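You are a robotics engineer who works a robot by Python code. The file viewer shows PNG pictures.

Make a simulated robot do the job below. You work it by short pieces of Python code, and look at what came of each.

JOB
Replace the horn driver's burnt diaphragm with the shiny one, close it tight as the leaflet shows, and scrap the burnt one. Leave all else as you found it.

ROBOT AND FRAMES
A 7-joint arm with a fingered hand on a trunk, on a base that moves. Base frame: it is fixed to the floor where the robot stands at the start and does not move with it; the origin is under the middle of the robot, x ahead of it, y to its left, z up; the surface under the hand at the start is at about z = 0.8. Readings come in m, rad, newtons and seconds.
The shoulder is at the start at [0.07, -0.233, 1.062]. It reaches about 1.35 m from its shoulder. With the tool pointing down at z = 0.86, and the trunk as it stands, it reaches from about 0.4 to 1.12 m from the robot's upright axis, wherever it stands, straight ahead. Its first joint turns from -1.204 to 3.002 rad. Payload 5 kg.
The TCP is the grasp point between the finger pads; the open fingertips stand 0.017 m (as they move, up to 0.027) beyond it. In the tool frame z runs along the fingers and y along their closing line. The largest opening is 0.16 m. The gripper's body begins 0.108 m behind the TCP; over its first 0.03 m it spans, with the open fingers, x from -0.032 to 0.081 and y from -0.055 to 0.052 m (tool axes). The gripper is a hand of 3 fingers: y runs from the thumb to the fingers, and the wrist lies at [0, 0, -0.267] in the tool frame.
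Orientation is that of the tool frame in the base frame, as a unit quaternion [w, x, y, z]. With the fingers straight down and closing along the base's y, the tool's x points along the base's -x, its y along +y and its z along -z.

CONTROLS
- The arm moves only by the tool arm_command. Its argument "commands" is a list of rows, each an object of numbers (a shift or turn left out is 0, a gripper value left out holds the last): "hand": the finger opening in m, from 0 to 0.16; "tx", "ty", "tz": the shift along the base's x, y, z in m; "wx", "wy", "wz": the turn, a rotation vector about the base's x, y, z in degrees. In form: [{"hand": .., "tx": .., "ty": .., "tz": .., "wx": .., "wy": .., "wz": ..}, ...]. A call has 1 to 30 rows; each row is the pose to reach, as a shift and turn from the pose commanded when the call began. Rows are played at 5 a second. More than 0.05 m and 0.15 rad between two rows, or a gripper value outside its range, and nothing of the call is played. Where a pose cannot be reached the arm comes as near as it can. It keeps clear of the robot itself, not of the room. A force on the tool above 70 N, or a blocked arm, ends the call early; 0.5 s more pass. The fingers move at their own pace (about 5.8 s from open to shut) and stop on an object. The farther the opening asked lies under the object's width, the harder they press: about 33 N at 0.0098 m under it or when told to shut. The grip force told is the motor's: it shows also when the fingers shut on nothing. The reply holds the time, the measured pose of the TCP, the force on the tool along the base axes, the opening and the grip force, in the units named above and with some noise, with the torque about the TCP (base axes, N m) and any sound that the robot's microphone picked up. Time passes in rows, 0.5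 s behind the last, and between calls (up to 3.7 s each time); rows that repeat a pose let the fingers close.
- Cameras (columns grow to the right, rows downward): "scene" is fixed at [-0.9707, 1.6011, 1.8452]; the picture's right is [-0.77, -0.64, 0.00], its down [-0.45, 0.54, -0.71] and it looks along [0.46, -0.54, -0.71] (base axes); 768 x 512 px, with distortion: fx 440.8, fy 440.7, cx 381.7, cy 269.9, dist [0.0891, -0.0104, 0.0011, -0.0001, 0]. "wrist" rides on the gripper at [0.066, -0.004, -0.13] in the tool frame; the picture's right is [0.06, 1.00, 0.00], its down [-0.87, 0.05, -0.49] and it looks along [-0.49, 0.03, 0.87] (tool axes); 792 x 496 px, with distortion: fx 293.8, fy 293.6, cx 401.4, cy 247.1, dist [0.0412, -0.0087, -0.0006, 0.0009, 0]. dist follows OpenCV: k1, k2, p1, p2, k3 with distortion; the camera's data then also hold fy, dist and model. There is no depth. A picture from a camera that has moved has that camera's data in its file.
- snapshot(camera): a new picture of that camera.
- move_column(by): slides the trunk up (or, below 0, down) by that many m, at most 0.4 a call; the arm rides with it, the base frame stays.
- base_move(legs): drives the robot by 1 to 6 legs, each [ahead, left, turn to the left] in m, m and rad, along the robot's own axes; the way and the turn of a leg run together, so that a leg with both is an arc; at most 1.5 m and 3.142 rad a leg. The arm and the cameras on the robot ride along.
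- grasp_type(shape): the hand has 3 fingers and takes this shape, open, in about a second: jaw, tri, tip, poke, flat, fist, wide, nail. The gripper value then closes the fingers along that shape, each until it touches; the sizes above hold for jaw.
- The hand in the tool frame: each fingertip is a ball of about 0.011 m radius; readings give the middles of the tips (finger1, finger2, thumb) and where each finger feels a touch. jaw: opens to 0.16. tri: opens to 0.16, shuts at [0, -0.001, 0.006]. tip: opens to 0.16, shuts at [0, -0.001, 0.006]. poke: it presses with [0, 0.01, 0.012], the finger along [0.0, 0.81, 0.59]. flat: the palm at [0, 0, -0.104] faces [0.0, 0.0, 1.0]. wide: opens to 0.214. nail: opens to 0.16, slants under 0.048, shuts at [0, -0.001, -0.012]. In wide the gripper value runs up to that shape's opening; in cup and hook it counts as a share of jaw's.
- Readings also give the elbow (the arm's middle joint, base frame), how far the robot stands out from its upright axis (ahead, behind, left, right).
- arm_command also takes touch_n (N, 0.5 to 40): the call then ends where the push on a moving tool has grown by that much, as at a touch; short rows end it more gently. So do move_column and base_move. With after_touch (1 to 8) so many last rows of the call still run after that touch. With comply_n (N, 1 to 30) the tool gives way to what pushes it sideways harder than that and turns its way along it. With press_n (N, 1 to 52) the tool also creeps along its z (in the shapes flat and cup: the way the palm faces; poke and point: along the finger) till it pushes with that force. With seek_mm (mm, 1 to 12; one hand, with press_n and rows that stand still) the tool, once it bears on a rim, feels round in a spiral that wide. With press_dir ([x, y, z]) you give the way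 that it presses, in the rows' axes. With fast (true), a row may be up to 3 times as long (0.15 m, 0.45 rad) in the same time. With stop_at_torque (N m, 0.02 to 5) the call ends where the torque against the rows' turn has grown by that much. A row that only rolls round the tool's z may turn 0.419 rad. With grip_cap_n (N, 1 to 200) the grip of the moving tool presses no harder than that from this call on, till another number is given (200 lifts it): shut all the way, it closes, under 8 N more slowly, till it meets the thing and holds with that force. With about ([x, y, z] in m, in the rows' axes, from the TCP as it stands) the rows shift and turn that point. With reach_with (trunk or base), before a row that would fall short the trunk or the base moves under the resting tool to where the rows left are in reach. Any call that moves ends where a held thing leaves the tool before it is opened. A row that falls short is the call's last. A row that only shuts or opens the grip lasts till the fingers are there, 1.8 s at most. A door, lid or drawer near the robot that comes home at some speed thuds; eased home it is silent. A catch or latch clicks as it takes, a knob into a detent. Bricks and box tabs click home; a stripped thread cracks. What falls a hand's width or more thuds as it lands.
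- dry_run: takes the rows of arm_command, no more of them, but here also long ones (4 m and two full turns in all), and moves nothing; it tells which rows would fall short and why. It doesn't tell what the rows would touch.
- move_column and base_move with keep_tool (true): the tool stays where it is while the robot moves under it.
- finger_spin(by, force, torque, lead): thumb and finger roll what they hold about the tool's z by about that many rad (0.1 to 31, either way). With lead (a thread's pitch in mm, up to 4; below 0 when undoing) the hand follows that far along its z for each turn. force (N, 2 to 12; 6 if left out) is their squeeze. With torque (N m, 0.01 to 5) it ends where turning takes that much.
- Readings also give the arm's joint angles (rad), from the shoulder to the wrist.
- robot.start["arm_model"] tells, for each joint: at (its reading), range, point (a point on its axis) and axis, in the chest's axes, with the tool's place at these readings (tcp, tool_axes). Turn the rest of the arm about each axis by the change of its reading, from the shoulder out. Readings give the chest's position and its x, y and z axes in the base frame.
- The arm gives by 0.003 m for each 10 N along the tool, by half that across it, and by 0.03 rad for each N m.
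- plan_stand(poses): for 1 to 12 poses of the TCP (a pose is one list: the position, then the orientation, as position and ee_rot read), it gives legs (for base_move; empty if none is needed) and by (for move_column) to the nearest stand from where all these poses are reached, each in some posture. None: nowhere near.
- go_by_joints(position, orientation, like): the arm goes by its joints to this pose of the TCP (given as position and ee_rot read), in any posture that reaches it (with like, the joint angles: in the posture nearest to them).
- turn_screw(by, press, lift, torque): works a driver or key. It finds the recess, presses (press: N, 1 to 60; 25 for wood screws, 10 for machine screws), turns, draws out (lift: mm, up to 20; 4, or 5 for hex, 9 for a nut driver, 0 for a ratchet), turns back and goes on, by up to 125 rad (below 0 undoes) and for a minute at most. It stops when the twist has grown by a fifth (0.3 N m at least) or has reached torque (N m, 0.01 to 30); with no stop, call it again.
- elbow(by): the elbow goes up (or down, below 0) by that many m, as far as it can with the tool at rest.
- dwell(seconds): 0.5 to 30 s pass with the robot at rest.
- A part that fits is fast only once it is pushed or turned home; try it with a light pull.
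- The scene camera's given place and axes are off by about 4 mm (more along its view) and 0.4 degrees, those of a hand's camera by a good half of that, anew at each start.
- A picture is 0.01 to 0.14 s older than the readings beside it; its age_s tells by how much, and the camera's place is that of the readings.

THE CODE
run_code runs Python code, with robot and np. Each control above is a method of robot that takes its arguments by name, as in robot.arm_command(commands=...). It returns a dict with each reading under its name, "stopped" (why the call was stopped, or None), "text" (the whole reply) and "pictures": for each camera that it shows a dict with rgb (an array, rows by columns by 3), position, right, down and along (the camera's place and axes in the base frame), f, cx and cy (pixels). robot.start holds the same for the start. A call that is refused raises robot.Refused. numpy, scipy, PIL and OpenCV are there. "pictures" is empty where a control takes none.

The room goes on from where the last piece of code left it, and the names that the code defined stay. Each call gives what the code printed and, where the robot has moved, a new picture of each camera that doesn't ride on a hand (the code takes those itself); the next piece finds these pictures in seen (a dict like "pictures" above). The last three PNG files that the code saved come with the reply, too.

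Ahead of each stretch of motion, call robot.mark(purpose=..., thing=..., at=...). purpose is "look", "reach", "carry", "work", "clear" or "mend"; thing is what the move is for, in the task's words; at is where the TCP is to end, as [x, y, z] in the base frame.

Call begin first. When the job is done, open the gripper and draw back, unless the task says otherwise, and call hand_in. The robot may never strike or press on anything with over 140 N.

Request:
begin()

```text
The code runs in /workdir/runs/start0.
t: 0.0
position: [0.651, 0.1877, 1.0497]
ee_rot: [-0.001, 0.0, 1.0, 0.0]
force: [-1.9, -0.2, 0.5]
moment: [0.0, -0.02, 0.05]
width: 0.1601
grip_force: 0.1
shape: jaw
fingertips: [[0.0145, 0.0898, 0.0067], [-0.0147, 0.0895, 0.0069], [0.0001, -0.0917, 0.0045]]
joint angles: [2.241, 0.058, -1.703, 1.602, -1.461, 0.663, 1.538]
elbow: [0.5142, -0.2282, 1.4055]
trunk travel left (down, up): [-0.452, 0.488]
robot x, y, heading: [-0.0004, -0.0023, -0.001]
stands out: [0.705, 0.28, 0.29, 0.316]
chest position: [0.0056, -0.0017, 1.0615]
chest axes: [[1.0, 0.0, -0.0043], [0.0, 1.0, 0.0012], [0.0043, -0.0012, 1.0]]
at 0 s; pictures: scene
```

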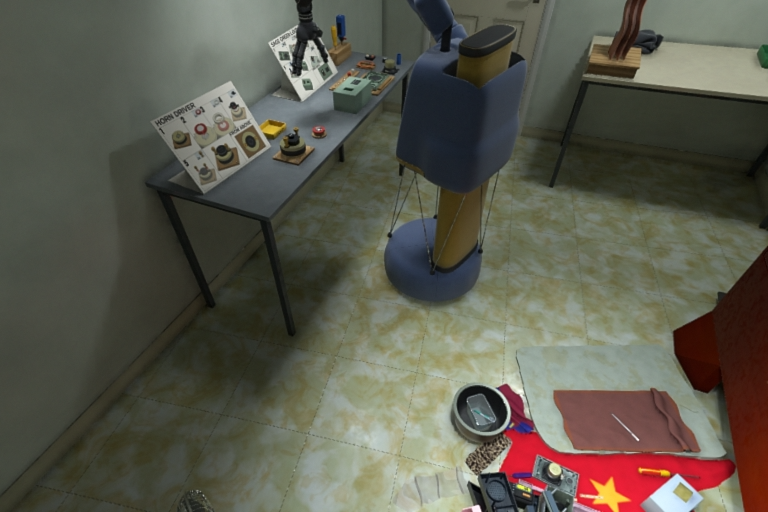

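```python
from PIL import Image
import cv2
print(robot.start.keys())
print({k:v for k,v in robot.start.items() if k not in ('pictures','text')})
s=robot.snapshot(camera='scene'); w=robot.snapshot(camera='wrist')
S=s['pictures']['scene']; W=w['pictures']['wrist']
print({k:v for k,v in S.items() if k!='rgb'})
print({k:v for k,v in W.items() if k!='rgb'})
Image.fromarray(S['rgb']).crop((140,60,350,210)).resize((1470,1050),Image.LANCZOS).save('a.png')
Image.fromarray(W['rgb']).resize((1584,992),Image.LANCZOS).save('b.png')
```

```text
dict_keys(['stopped', 'text', 't', 'position', 'ee_rot', 'force', 'moment', 'width', 'grip_force', 'shape', 'fingertips', 'joint angles', 'elbow', 'trunk travel left (down, up)', 'robot x, y, heading', 'stands out', 'chest position', 'chest axes', 'pictures', 'arm_model'])
{'stopped': None, 't': 0.0, 'position': [0.651, 0.1877, 1.0497], 'ee_rot': [-0.001, 0.0, 1.0, 0.0], 'force': [-1.9, -0.2, 0.5], 'moment': [0.0, -0.02, 0.05], 'width': 0.1601, 'grip_force': 0.1, 'shape': 'jaw', 'fingertips': [[0.0145, 0.0898, 0.0067], [-0.0147, 0.0895, 0.0069], [0.0001, -0.0917, 0.0045]], 'joint angles': [2.241, 0.058, -1.703, 1.602, -1.461, 0.663, 1.538], 'elbow': [0.5142, -0.2282, 1.4055], 'trunk travel left (down, up)': [-0.452, 0.488], 'robot x, y, heading': [-0.0004, -0.0023, -0.001], 'stands out': [0.705, 0.28, 0.29, 0.316], 'chest position': [0.0056, -0.0017, 1.0615], 'chest axes': [[1.0, 0.0, -0.0043], [0.0, 1.0, 0.0012], [0.0043, -0.0012, 1.0]], 'arm_model': {'at': [2.24083, 0.0569, -1.70257, 1.60151, -1.46049, 0.66253, 1.53694], 'range': [[-1.15192, 2.96706], [-0.40143, 2.56563], [-2.56563, 2.56563], [0.03491, 2.51327], [-1.46608, 1.46608], [-2.00713, 2.00713], [-3.00197, 3.00197]], 'point': [[0.0654, -0.144, 0.001], [0.0654, -0.232, 0.0011], [0.1968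, -0.2414, 0.1061], [0.5081, -0.2262, 0.3486], [0.5809, 0.1932, 0.3348], [0.6394, 0.1911, 0.261], [0.6398, 0.191, 0.206]], 'axis': [[0.0, -1.0, 0.0012], [0.6244, -0.0009, -0.7811], [0.7798, -0.0561, 0.6235], [-0.6132, 0.1322, 0.7788], [0.7833, -0.0256, 0.6211], [0.0339, 0.9994, -0.0016], [0.0075, -0.0019, -1.0]], 'slides': [False, False, False, False, False, False, False], 'tcp': [0.6414, 0.1906, -0.0058], 'tool_axes': [[-1.0, 0.0, -0.0075], [0.0001, 1.0, -0.0019], [0.0075, -0.0019, -1.0]]}}
{'position': array([-0.9707,  1.6011,  1.8452]), 'right': array([-0.7657, -0.6432,  0.    ]), 'down': array([-0.4542,  0.5407, -0.708 ]), 'along': array([ 0.4554, -0.5421, -0.7062]), 'f': 440.8, 'cx': 381.7, 'cy': 269.9, 'fy': 440.7, 'dist': array([ 0.0891, -0.0104,  0.0011, -0.0001,  0.    ]), 'model': 'radial', 'age_s': 0.043}
{'position': array([0.5851, 0.1841, 1.182 ]), 'right': array([-6.240e-02,  9.981e-01,  7.000e-04]), 'down': array([0.8696, 0.0541, 0.4908]), 'along': array([ 0.4898,  0.0313, -0.8712]), 'f': 293.8, 'cx': 401.4, 'cy': 247.1, 'fy': 293.6, 'dist': array([ 0.0412, -0.0087, -0.0006,  0.0009,  0.    ]), 'model': 'radial', 'age_s': 0.026}
at 0 s; pictures: a.png, b.png
```

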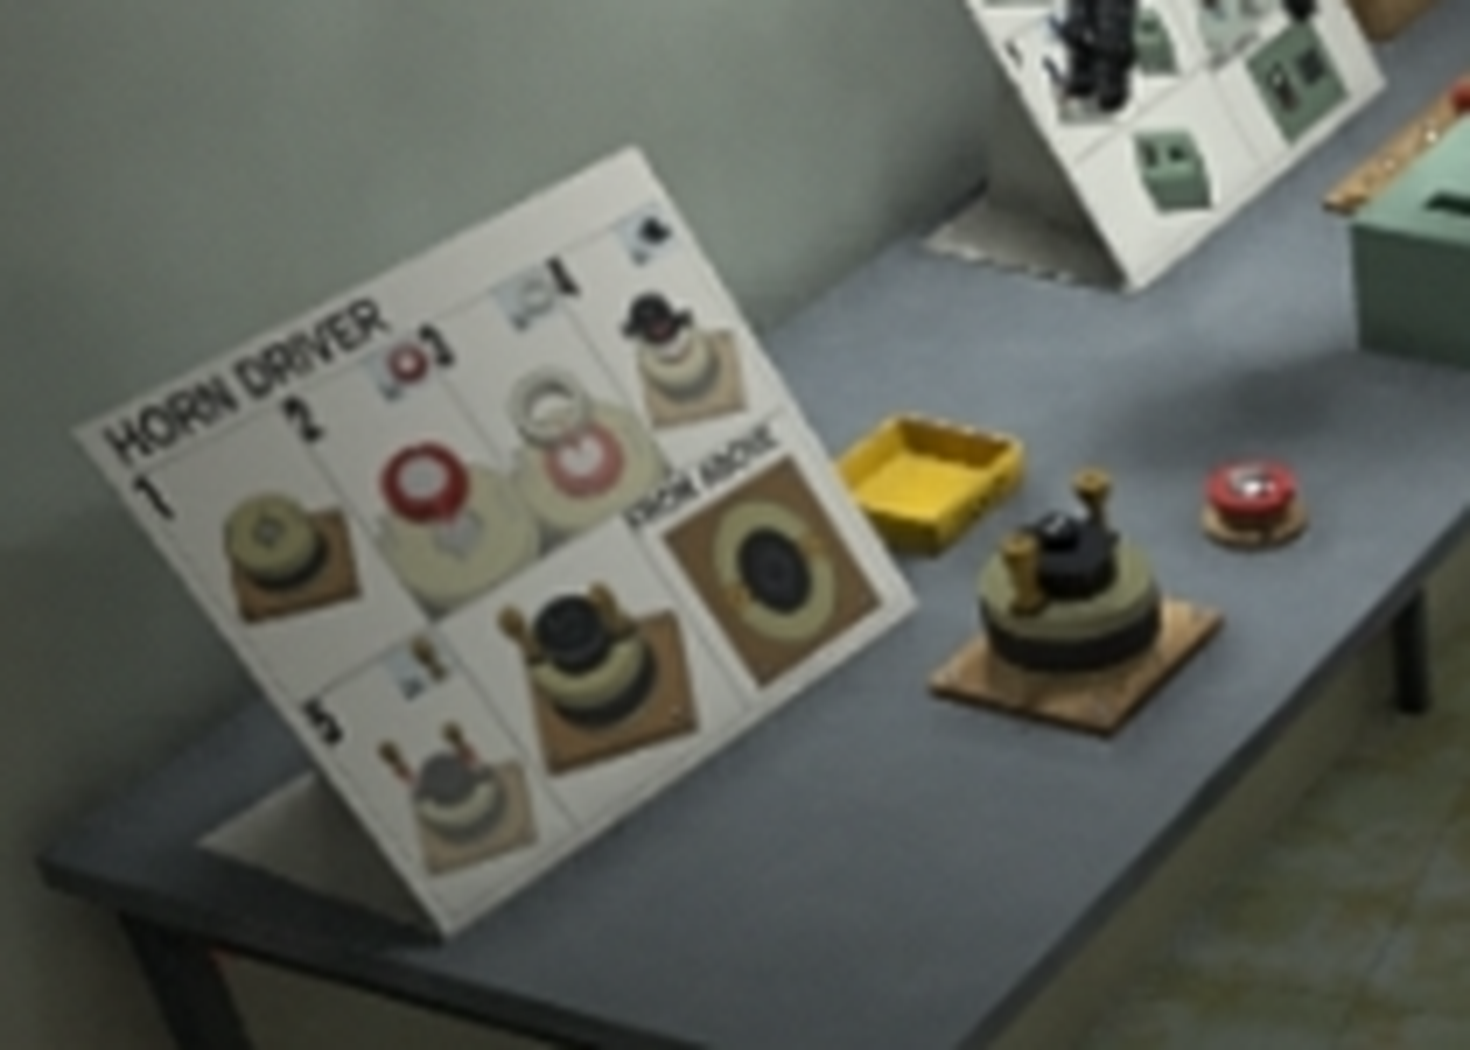

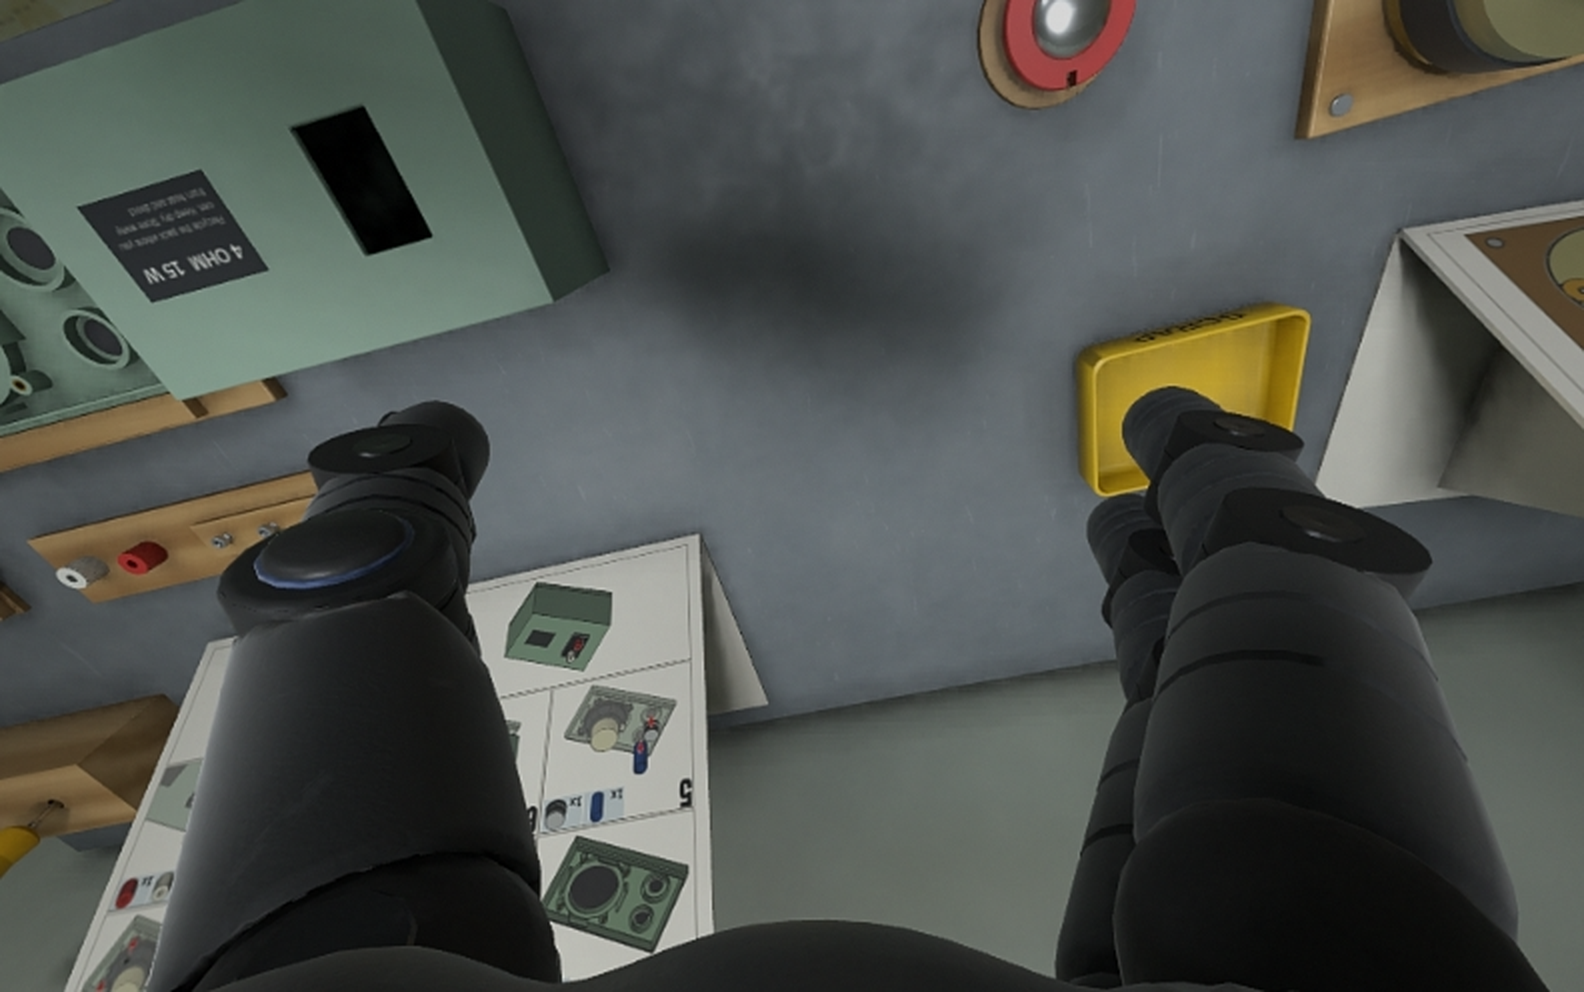

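```python
from scipy.spatial.transform import Rotation as Rot
from scipy.optimize import least_squares
def K(c): return np.array([[c['f'],0,c['cx']],[0,c.get('fy',c['f']),c['cy']],[0,0,1.]])
def RC(c): return np.array([c['right'],c['down'],c['along']])
def ray(c,u,v):
    p=cv2.undistortPoints(np.array([[[u,v]]],float),K(c),np.array(c['dist']))[0,0]
    d=RC(c).T@np.array([p[0],p[1],1.]); return np.array(c['position']),d/np.linalg.norm(d)
def onz(c,u,v,z):
    o,d=ray(c,u,v); return o+d*(z-o[2])/d[2]
def proj(c,P):
    P=np.atleast_2d(np.array(P,float)); q=(P-c['position'])@RC(c).T
    x=q[:,0]/q[:,2]; y=q[:,1]/q[:,2]; k1,k2,p1,p2,k3=c['dist']; r=x*x+y*y
    f=1+k1*r+k2*r*r+k3*r**3
    xd=x*f+2*p1*x*y+p2*(r+2*x*x); yd=y*f+p1*(r+2*y*y)+2*p2*x*y
    return np.stack([c['f']*xd+c['cx'],c.get('fy',c['f'])*yd+c['cy']],1)
def tri(obs):
    A=np.zeros((3,3));b=np.zeros(3);rs=[]
    for c,u,v in obs:
        o,d=ray(c,u,v);M=np.eye(3)-np.outer(d,d);A+=M;b+=M@o;rs.append((o,M))
    p=np.linalg.solve(A,b); return p,[float(np.linalg.norm(M@(p-o))) for o,M in rs]
def snap(cam,n=1):
    ims=[]
    for i in range(n):
        c=robot.snapshot(camera=cam)['pictures'][cam]; ims.append(c['rgb'].astype(float))
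    c=dict(c); c['rgb']=np.clip(np.mean(ims,0)+.5,0,255).astype(np.uint8); return c
from PIL import ImageDraw
def crop(c,box,s,name,grid=10,gain=1.0,pts=None):
    im=Image.fromarray(np.clip(c['rgb']*gain,0,255).astype(np.uint8)).crop(box); im=im.resize((im.width*s,im.height*s),Image.BICUBIC)
    d=ImageDraw.Draw(im)
    if grid:
        for x in range((box[0]//grid+1)*grid,box[2],grid):
            X=(x-box[0]+.5)*s; d.line([X,0,X,8],fill=(0,255,255)); d.text((X+2,8),str(x),fill=(0,255,255))
        for y in range((box[1]//grid+1)*grid,box[3],grid):
            Y=(y-box[1]+.5)*s; d.line([0,Y,8,Y],fill=(0,255,255)); d.text((10,Y-4),str(y),fill=(0,255,255))
    if pts is not None:
        for u,v in pts:
            X=(u-box[0]+.5)*s;Y=(v-box[1]+.5)*s; d.ellipse([X-1.5,Y-1.5,X+1.5,Y+1.5],fill=(0,255,0))
    im.save(name)
S0=snap('scene',8); W0=snap('wrist',4)
print(robot.snapshot(camera='wrist')['text'])
crop(S0,(250,110,340,175),16,'a.png',gain=1.3)
crop(S0,(145,75,280,200),10,'b.png',gain=1.3)
print(tri([(S0,140+1221/7-.5,60+614/7-.5),(W0,1308/2-.5,137/2-.5)]))
print(tri([(S0,140+1250/7-.5,60+485/7-.5),(W0,1070/2-.5,15/2-.5)]))
for u,v in [(1221,614),(930,685),(1110,728),(445,937),(917,603),(1130,290),(1253,520)]:
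    print(onz(S0,140+u/7-.5,60+v/7-.5,0.8))
```

```text
taken
(array([0.51936326, 0.40344509, 0.8069341 ]), [0.058194913966095684, 0.05819491396609569])
(array([0.51980708, 0.2988967 , 0.83470754]), [0.0037373083891740167, 0.003737308389173784])
[0.45727148 0.38650852 0.8       ]
[0.53263845 0.56824883 0.8       ]
[0.40943448 0.52840595 0.8       ]
[0.52729751 0.92555206 0.8       ]
[0.61723886 0.50717005 0.8       ]
[0.85377246 0.09850104 0.8       ]
[0.53088247 0.2851508  0.8       ]
at 0 s; pictures: a.png, b.png
```

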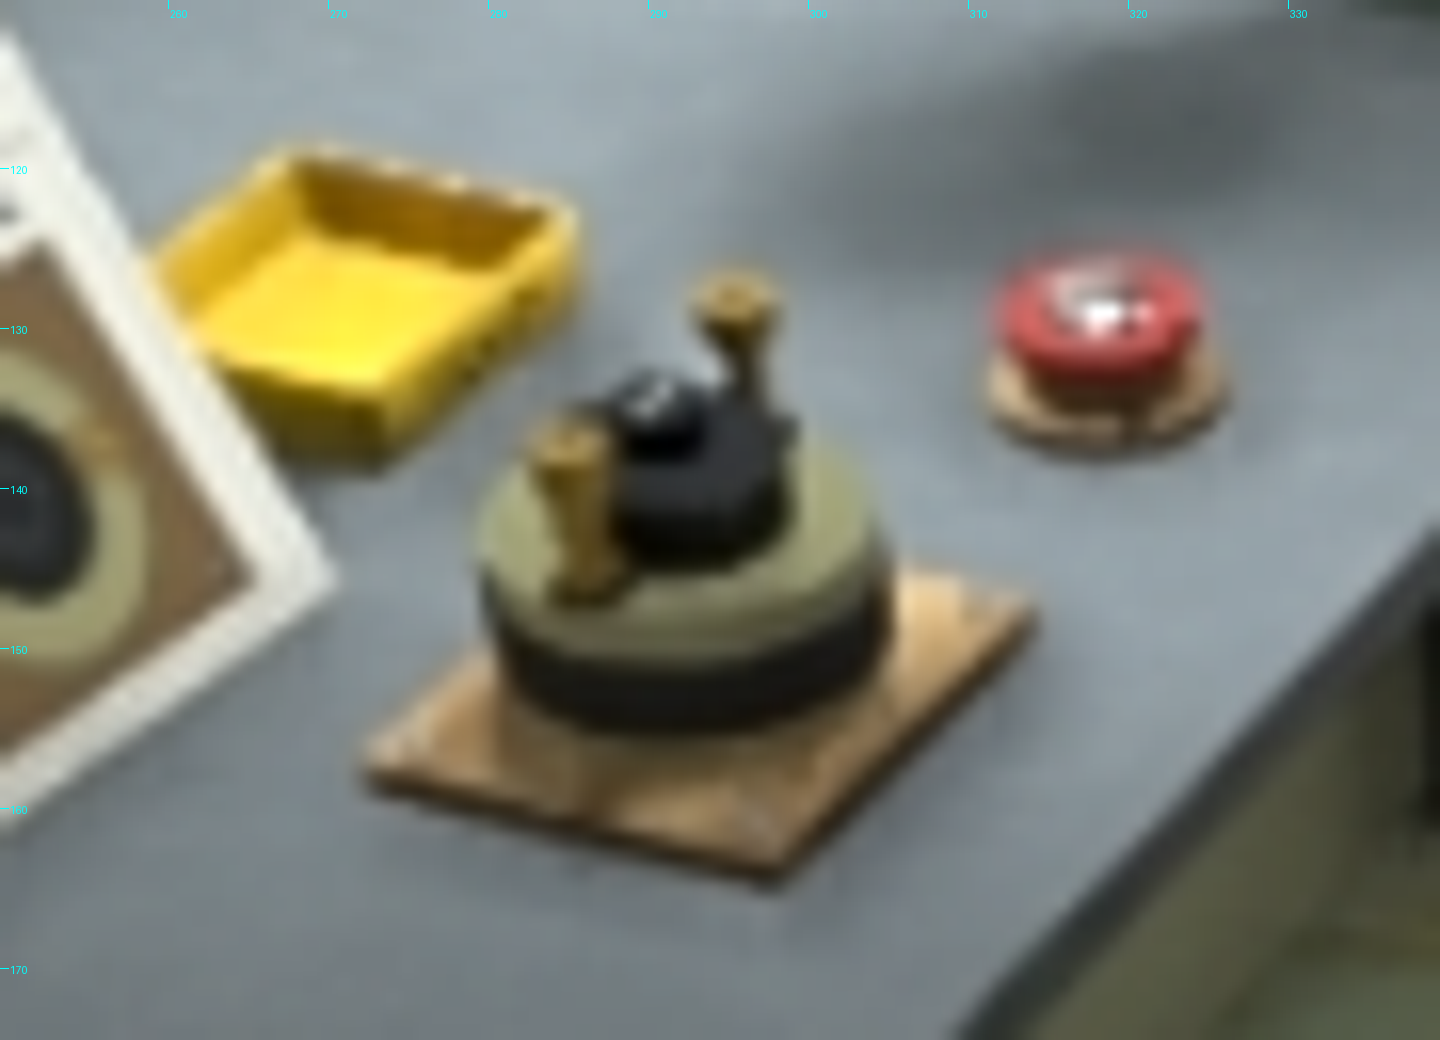

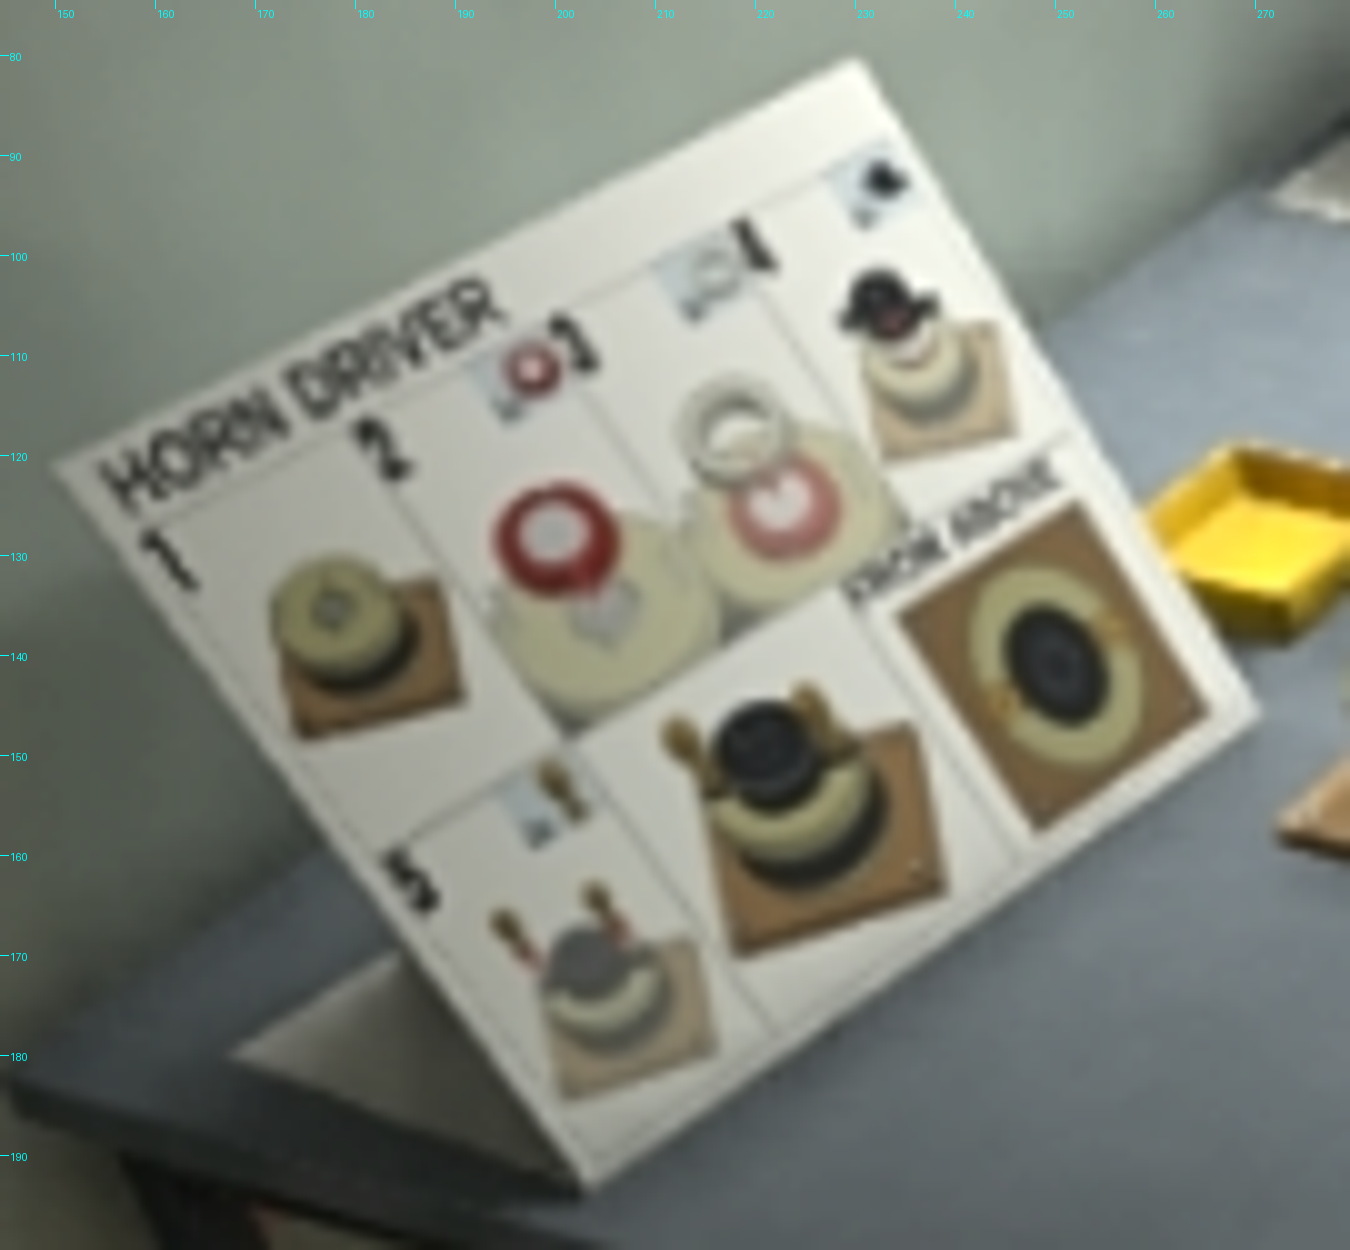

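```python
for z in (0.89,0.90,0.91,0.92):
    a=onz(S0,295.3,128,z); b=onz(S0,285,137.5,z); print(z,a,b,(a+b)/2,np.linalg.norm(a-b))
for z in (.84,.85,.86): print(onz(S0,291.8,142,z))
for uv in [(314,147.5),(272.3,157),(298,163.3)]: print(onz(S0,*uv,.808))
print(onz(W0,1308/2-.5,137/2-.5,.808))
print('leaf corner',tri([(S0,270.6,145.6),(W0,1402/2-.5,231/2-.5)]))
print('leaf2 corner',tri([(S0,140+1130/7-.5,60+290/7-.5),(W0,699/2-.5,535/2-.5)]))
print('tray',[onz(W0,u/2,v/2,.825) for u,v in [(1088,358),(1310,310),(1095,495)]])
print([onz(S0,u,v,.825) for u,v in [(267.5,118.5),(285.5,123),(273.5,134)]])
def qyaw(deg):
    r=Rot.from_euler('z',deg,degrees=True)*Rot.from_quat([0,1,0,0]); x,y,z,w=r.as_quat(); return [w,x,y,z]
for yaw in (0,20,-45,-70,45,90,110):
    r=robot.dry_run(commands=[dict(tx=.495-.651,ty=.477-.1877,tz=0,wz=yaw),dict(tx=.495-.651,ty=.477-.1877,tz=-.19,wz=yaw)])
    print(yaw,r['text'])
print(robot.plan_stand(poses=[[.495,.477,.86]+qyaw(y) for y in (0,20,-70,110)]))
```

```text
0.89 [0.51640579 0.42941759 0.89      ] [0.48687248 0.51578161 0.89      ] [0.50163913 0.4725996  0.89      ] 0.09127409207333323
0.9 [0.50083726 0.44168394 0.9       ] [0.47161314 0.52714382 0.9       ] [0.4862252  0.48441388 0.9       ] 0.09031854253320214
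0.91 [0.48526873 0.4539503  0.91      ] [0.4563538  0.53850603 0.91      ] [0.47081126 0.49622816 0.91      ] 0.08936299299307096
0.92 [0.4697002  0.46621666 0.92      ] [0.44109445 0.54986824 0.92      ] [0.45539733 0.50804245 0.92      ] 0.08840744345293958
[0.50999577 0.46602776 0.84      ]
[0.49526541 0.47731976 0.85      ]
[0.48053505 0.48861176 0.86      ]
[0.4442697  0.39735727 0.808     ]
[0.52361126 0.57436779 0.808     ]
[0.40029903 0.53571966 0.808     ]
[0.56134466 0.4504339  0.808     ]
leaf corner (array([0.60167888, 0.51913068, 0.81196719]), [0.0018286637949739607, 0.0018286637949742031])
leaf2 corner (array([0.82859884, 0.12086847, 0.81549168]), [0.001380070747862117, 0.0013800707478621175])
tray [array([0.67976821, 0.36466639, 0.825     ]), array([0.64559576, 0.48205445, 0.825     ]), array([0.77399547, 0.39844005, 0.825     ])]
[array([0.78929139, 0.3739256 , 0.825     ]), array([0.6896532 , 0.34696692, 0.825     ]), array([0.65040996, 0.45513915, 0.825     ])]
0 would fall short: row 1, 2 (row 1: the arm would meet the robot's body; short by 0.082 m and 0.0 rad; no clear posture reaches the last pose from here; it does with the base 0.071 m ahead and 0.071 to the left; it does with the tool turned by [0.192, 0.192, 0.0] rad about the base axes; with reach_with the robot looks for a place from which the rows are in reach)
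fingertips at the last pose, as now bent (base frame): [[0.478, 0.568, 0.854], [0.508, 0.568, 0.854], [0.493, 0.386, 0.856]]
20 would fall short: row 1, 2 (row 1: the arm would meet the robot's body; short by 0.092 m and 0.105 rad; no clear posture reaches the last pose from here; it does with the base 0.071 m ahead and 0.071 to the left; it does with the tool turned by [0.105, 0.244, 0.0] rad about the base axes; with reach_with the robot looks for a place from which the rows are in reach)
fingertips at the last pose, as now bent (base frame): [[0.449, 0.558, 0.854], [0.477, 0.568, 0.854], [0.525, 0.392, 0.856]]
-45 would fall short: row 1, 2 (row 1: the arm would meet the robot's body; short by 0.082 m and 0.192 rad; no clear posture reaches the last pose from here; it does with the base 0.071 m ahead and 0.071 to the left; it does with the tool turned by [0.192, 0.192, 0.0] rad about the base axes; with reach_with the robot looks for a place from which the rows are in reach)
fingertips at the last pose, as now bent (base frame): [[0.546, 0.553, 0.854], [0.568, 0.531, 0.854], [0.428, 0.413, 0.856]]
-70 would fall short: row 1, 2 (row 1: the arm would meet the robot's body; short by 0.085 m and 0.332 rad; no clear posture reaches the last pose from here; it does with the base -0.071 m ahead and 0.071 to the left; it does with the tool turned by [0.105, 0.244, 0.0] rad about the base axes; with reach_with the robot looks for a place from which the rows are in reach)
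fingertips at the last pose, as now bent (base frame): [[0.573, 0.523, 0.854], [0.583, 0.495, 0.854], [0.407, 0.447, 0.856]]
45 would fall short: row 1, 2 (row 1: the arm would meet the robot's body; short by 0.094 m and 0.209 rad; no clear posture reaches the last pose from here; it does with the base 0.0 m ahead and 0.1 to the left; it does with the tool turned by [0.192, 0.192, 0.0] rad about the base axes; with reach_with the robot looks for a place from which the rows are in reach)
fingertips at the last pose, as now bent (base frame): [[0.419, 0.531, 0.854], [0.44, 0.553, 0.854], [0.558, 0.413, 0.856]]
90 would fall short: row 1, 2 (row 1: the arm would meet the robot's body; short by 0.1 m and 0.489 rad; no clear posture reaches the last pose from here; it does with the base 0.071 m ahead and 0.071 to the left; it does with the tool turned by [0.192, 0.192, 0.0] rad about the base axes; with reach_with the robot looks for a place from which the rows are in reach)
fingertips at the last pose, as now bent (base frame): [[0.403, 0.463, 0.854], [0.403, 0.493, 0.854], [0.585, 0.478, 0.856]]
110 would fall short: row 1, 2 (row 1: the arm would meet the robot's body; short by 0.101 m and 0.576 rad; no clear posture reaches the last pose from here; it does with the base 0.071 m ahead and 0.071 to the left; it does with the tool turned by [0.105, 0.244, 0.0] rad about the base axes; with reach_with the robot looks for a place from which the rows are in reach)
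fingertips at the last pose, as now bent (base frame): [[0.414, 0.434, 0.854], [0.404, 0.462, 0.854], [0.58, 0.51, 0.856]]
{'stopped': None, 'text': 'legs: [[-0.075, 0.075, 0.0]]\nby: 0.0', 'legs': [[-0.075, 0.075, 0.0]], 'by': 0.0, 'pictures': {}}
at 0 s; pictures: scene
```

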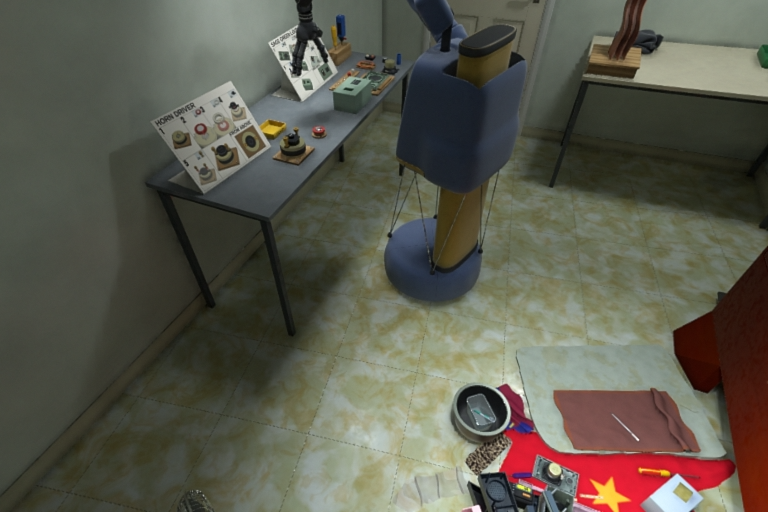

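```python
AM=robot.start['arm_model']
def fk(q):
    T=np.eye(4)
    for i in range(7):
        a=np.array(AM['axis'][i]);p=np.array(AM['point'][i]);R=Rot.from_rotvec(a/np.linalg.norm(a)*(q[i]-AM['at'][i])).as_matrix()
        M=np.eye(4);M[:3,:3]=R;M[:3,3]=p-R@p;T=T@M
    return T[:3,:3]@np.array(AM['tcp'])+T[:3,3], T[:3,:3]@np.array(AM['tool_axes']).T
rg=np.array(AM['range'])
def ik(p,yaw,q0=None):
    q0=np.array(AM['at']) if q0 is None else q0
    Rt=(Rot.from_euler('z',yaw,degrees=True)*Rot.from_quat([0,1,0,0])).as_matrix()
    def f(q):
        P,R=fk(q); return np.r_[(P-p)*100,Rot.from_matrix(R@Rt.T).as_rotvec()*30,0.1*((q-rg.mean(1))/(rg[:,1]-rg[:,0])*2)**3]
    s=least_squares(f,np.clip(q0,rg[:,0]+.01,rg[:,1]-.01),bounds=(rg[:,0],rg[:,1])); return s.x,s.cost
np.set_printoptions(precision=4,suppress=True,linewidth=150)
for p in [(.62,.15,-.2),(.62,.05,-.2),(.62,-.1,-.2),(.62,-.2,-.2),(.62,.05,-.35),(.62,.05,-.45),(.62,-.1,-.35),(.82,-.05,-.35)]:
    print(p,*ik(np.array(p),0))
for uv in [(268,219),(146,182),(412,63),(340,143)]: print(onz(S0,*uv,.81))
for uv in [(292,335),(212,306),(401,175)]: print(onz(S0,*uv,0))
for z in (1.0,1.05,1.1): print(onz(S0,230,80,z),onz(S0,149.5,120.5,z))
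print(onz(S0,270.6,145.6,.812),onz(S0,203.3,193,.812))
```

```text
(0.62, 0.15, -0.2) [ 2.1851  0.0939 -1.9675  1.8848 -1.0613  0.486   1.7933] 0.0027579128356530484
(0.62, 0.05, -0.2) [ 2.2035  0.2624 -2.0064  2.0122 -1.0772  0.4489  1.727 ] 0.002788129053050544
(0.62, -0.1, -0.2) [ 2.2415  0.5205 -2.0833  2.1342 -1.137   0.4098  1.5533] 0.003560662965496913
(0.62, -0.2, -0.2) [ 2.2801  0.6912 -2.1494  2.1656 -1.1976  0.3919  1.3902] 0.004397048510623653
(0.62, 0.05, -0.35) [ 1.9652  0.2406 -2.0459  2.007  -1.073   0.1994  1.7237] 0.0027055328378801633
(0.62, 0.05, -0.45) [ 1.7933  0.2303 -2.0653  1.9539 -1.0809  0.047   1.6799] 0.002664067039226451
(0.62, -0.1, -0.35) [ 1.983   0.5147 -2.0996  2.1295 -1.1175  0.1457  1.5518] 0.003235924244479047
(0.82, -0.05, -0.35) [ 1.9164  0.3137 -2.1265  1.5894 -1.1202  0.3245  1.2564] 0.002809797657159839
[0.195  0.8732 0.81  ]
[0.7464 1.0324 0.81  ]
[ 0.7023 -0.677   0.81  ]
[0.3798 0.2935 0.81  ]
[0.2675 0.8435 0.    ]
[0.7447 0.9867 0.    ]
[ 0.7586 -0.6832  0.    ]
[0.9015 0.4544 1.    ] [0.809  0.9017 1.    ]
[0.7907 0.5223 1.05  ] [0.7037 0.9431 1.05  ]
[0.68   0.5901 1.1   ] [0.5984 0.9845 1.1   ]
[0.599  0.5192 0.812 ] [0.5115 0.9313 0.812 ]
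at 0 s; pictures: none, as the robot has not moved
```

```python
print([onz(S0,*uv,0) for uv in [(520,348),(480,400),(670,345),(675,330)]])
robot.mark(purpose='reach',thing='horn driver thumb screws',at=[0.511,0.59,1.05])
r=robot.base_move(legs=[[-0.14,0.40,0]]); print(r['text'])
W1=snap('wrist',4)
Image.fromarray(W1['rgb']).rotate(180).resize((1584,992),Image.LANCZOS).save('a.png')
```

```text
[array([-0.6632,  0.1631,  0.    ]), array([-0.6587,  0.5371,  0.    ]), array([-1.2005, -0.3274,  0.    ]), array([-1.1918, -0.4406,  0.    ])]
t: 2.8
position: [0.515, 0.5861, 1.0513]
ee_rot: [-0.001, 0.003, 1.0, 0.001]
force: [0.6, -0.3, 0.2]
moment: [0.04, -0.01, -0.04]
width: 0.1602
grip_force: 0.1
shape: jaw
fingertips: [[0.0153, 0.09, 0.0059], [-0.015, 0.0901, 0.0058], [0.0001, -0.0917, 0.0045]]
joint angles: [2.241, 0.058, -1.703, 1.6, -1.461, 0.663, 1.536]
elbow: [0.375, 0.1716, 1.4068]
trunk travel left (down, up): [-0.452, 0.488]
robot x, y, heading: [-0.1361, 0.4011, -0.007]
stands out: [0.706, 0.28, 0.29, 0.317]
chest position: [-0.1326, 0.4008, 1.0618]
chest axes: [[1.0, -0.0043, -0.0044], [0.0043, 1.0, 0.0017], [0.0044, -0.0018, 1.0]]
at 3 s; pictures: scene, a.png
```

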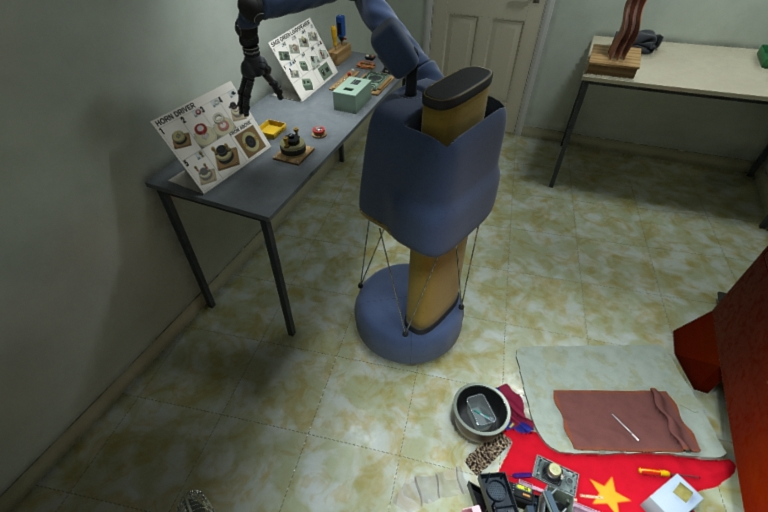

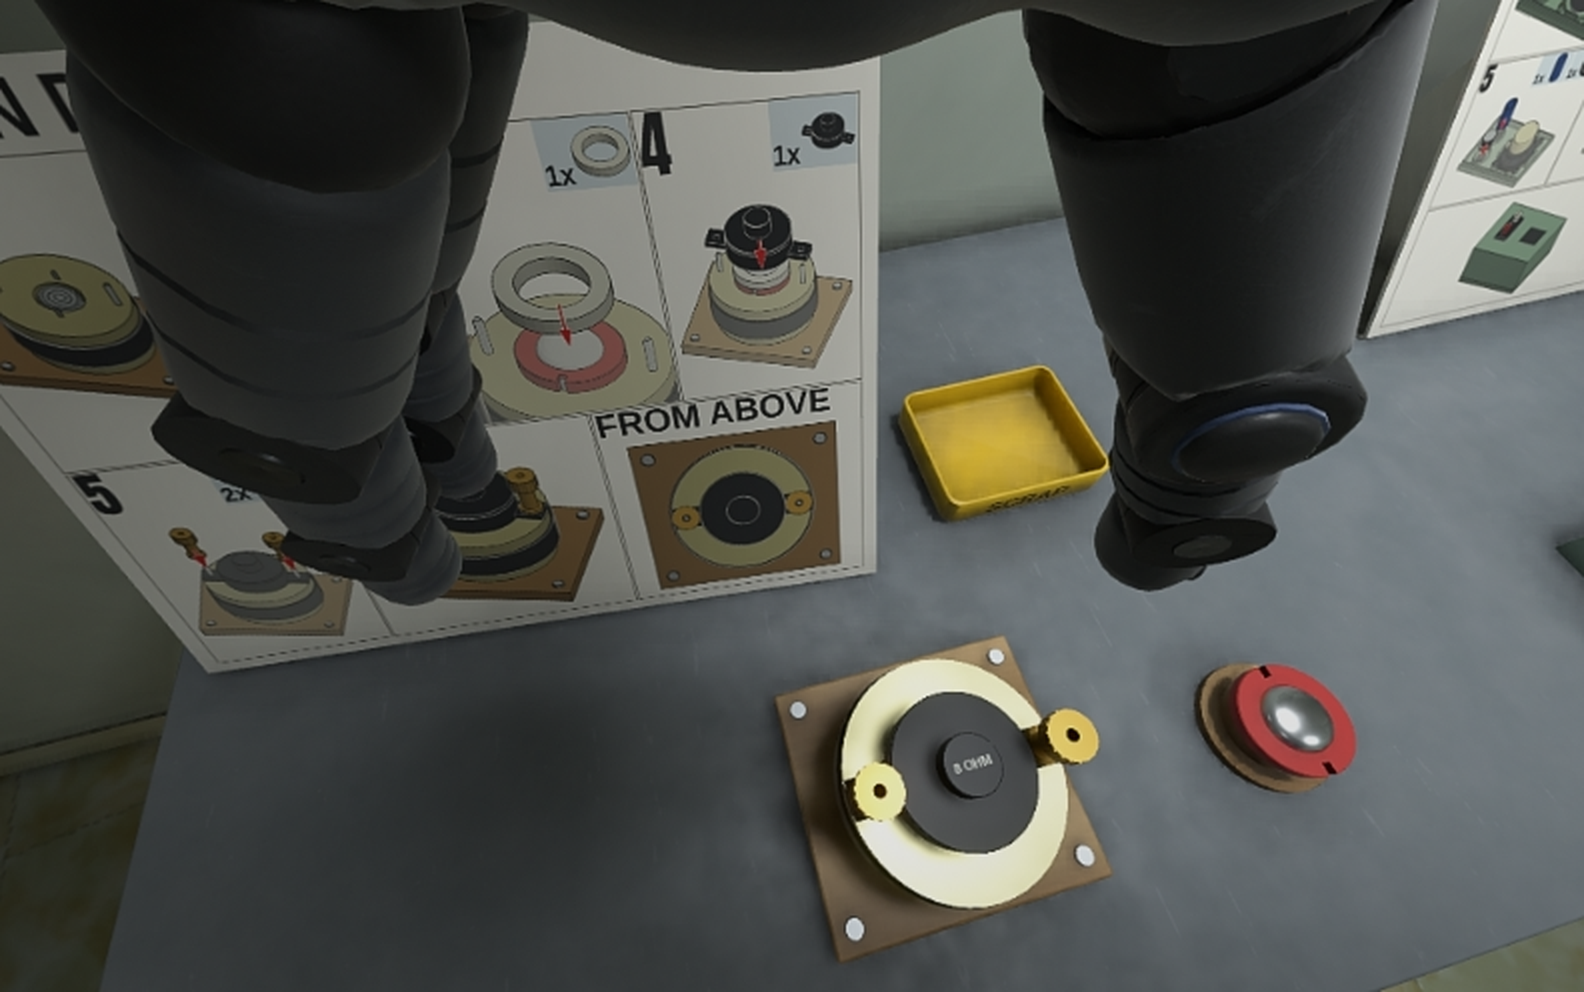

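```python
W1=snap('wrist',10)
im=Image.fromarray(W1['rgb']).rotate(180)
im.crop((220,40,445,305)).resize((225*5,265*5),Image.LANCZOS).point(lambda v:min(255,v*1.4)).save('a.png')
im.crop((0,110,200,340)).resize((200*5,230*5),Image.LANCZOS).point(lambda v:min(255,v*1.9)).save('b.png')
crop(W1,(100,5,420,195),5,'c.png')
```

```text
at 3 s; pictures: a.png, b.png, c.png
```

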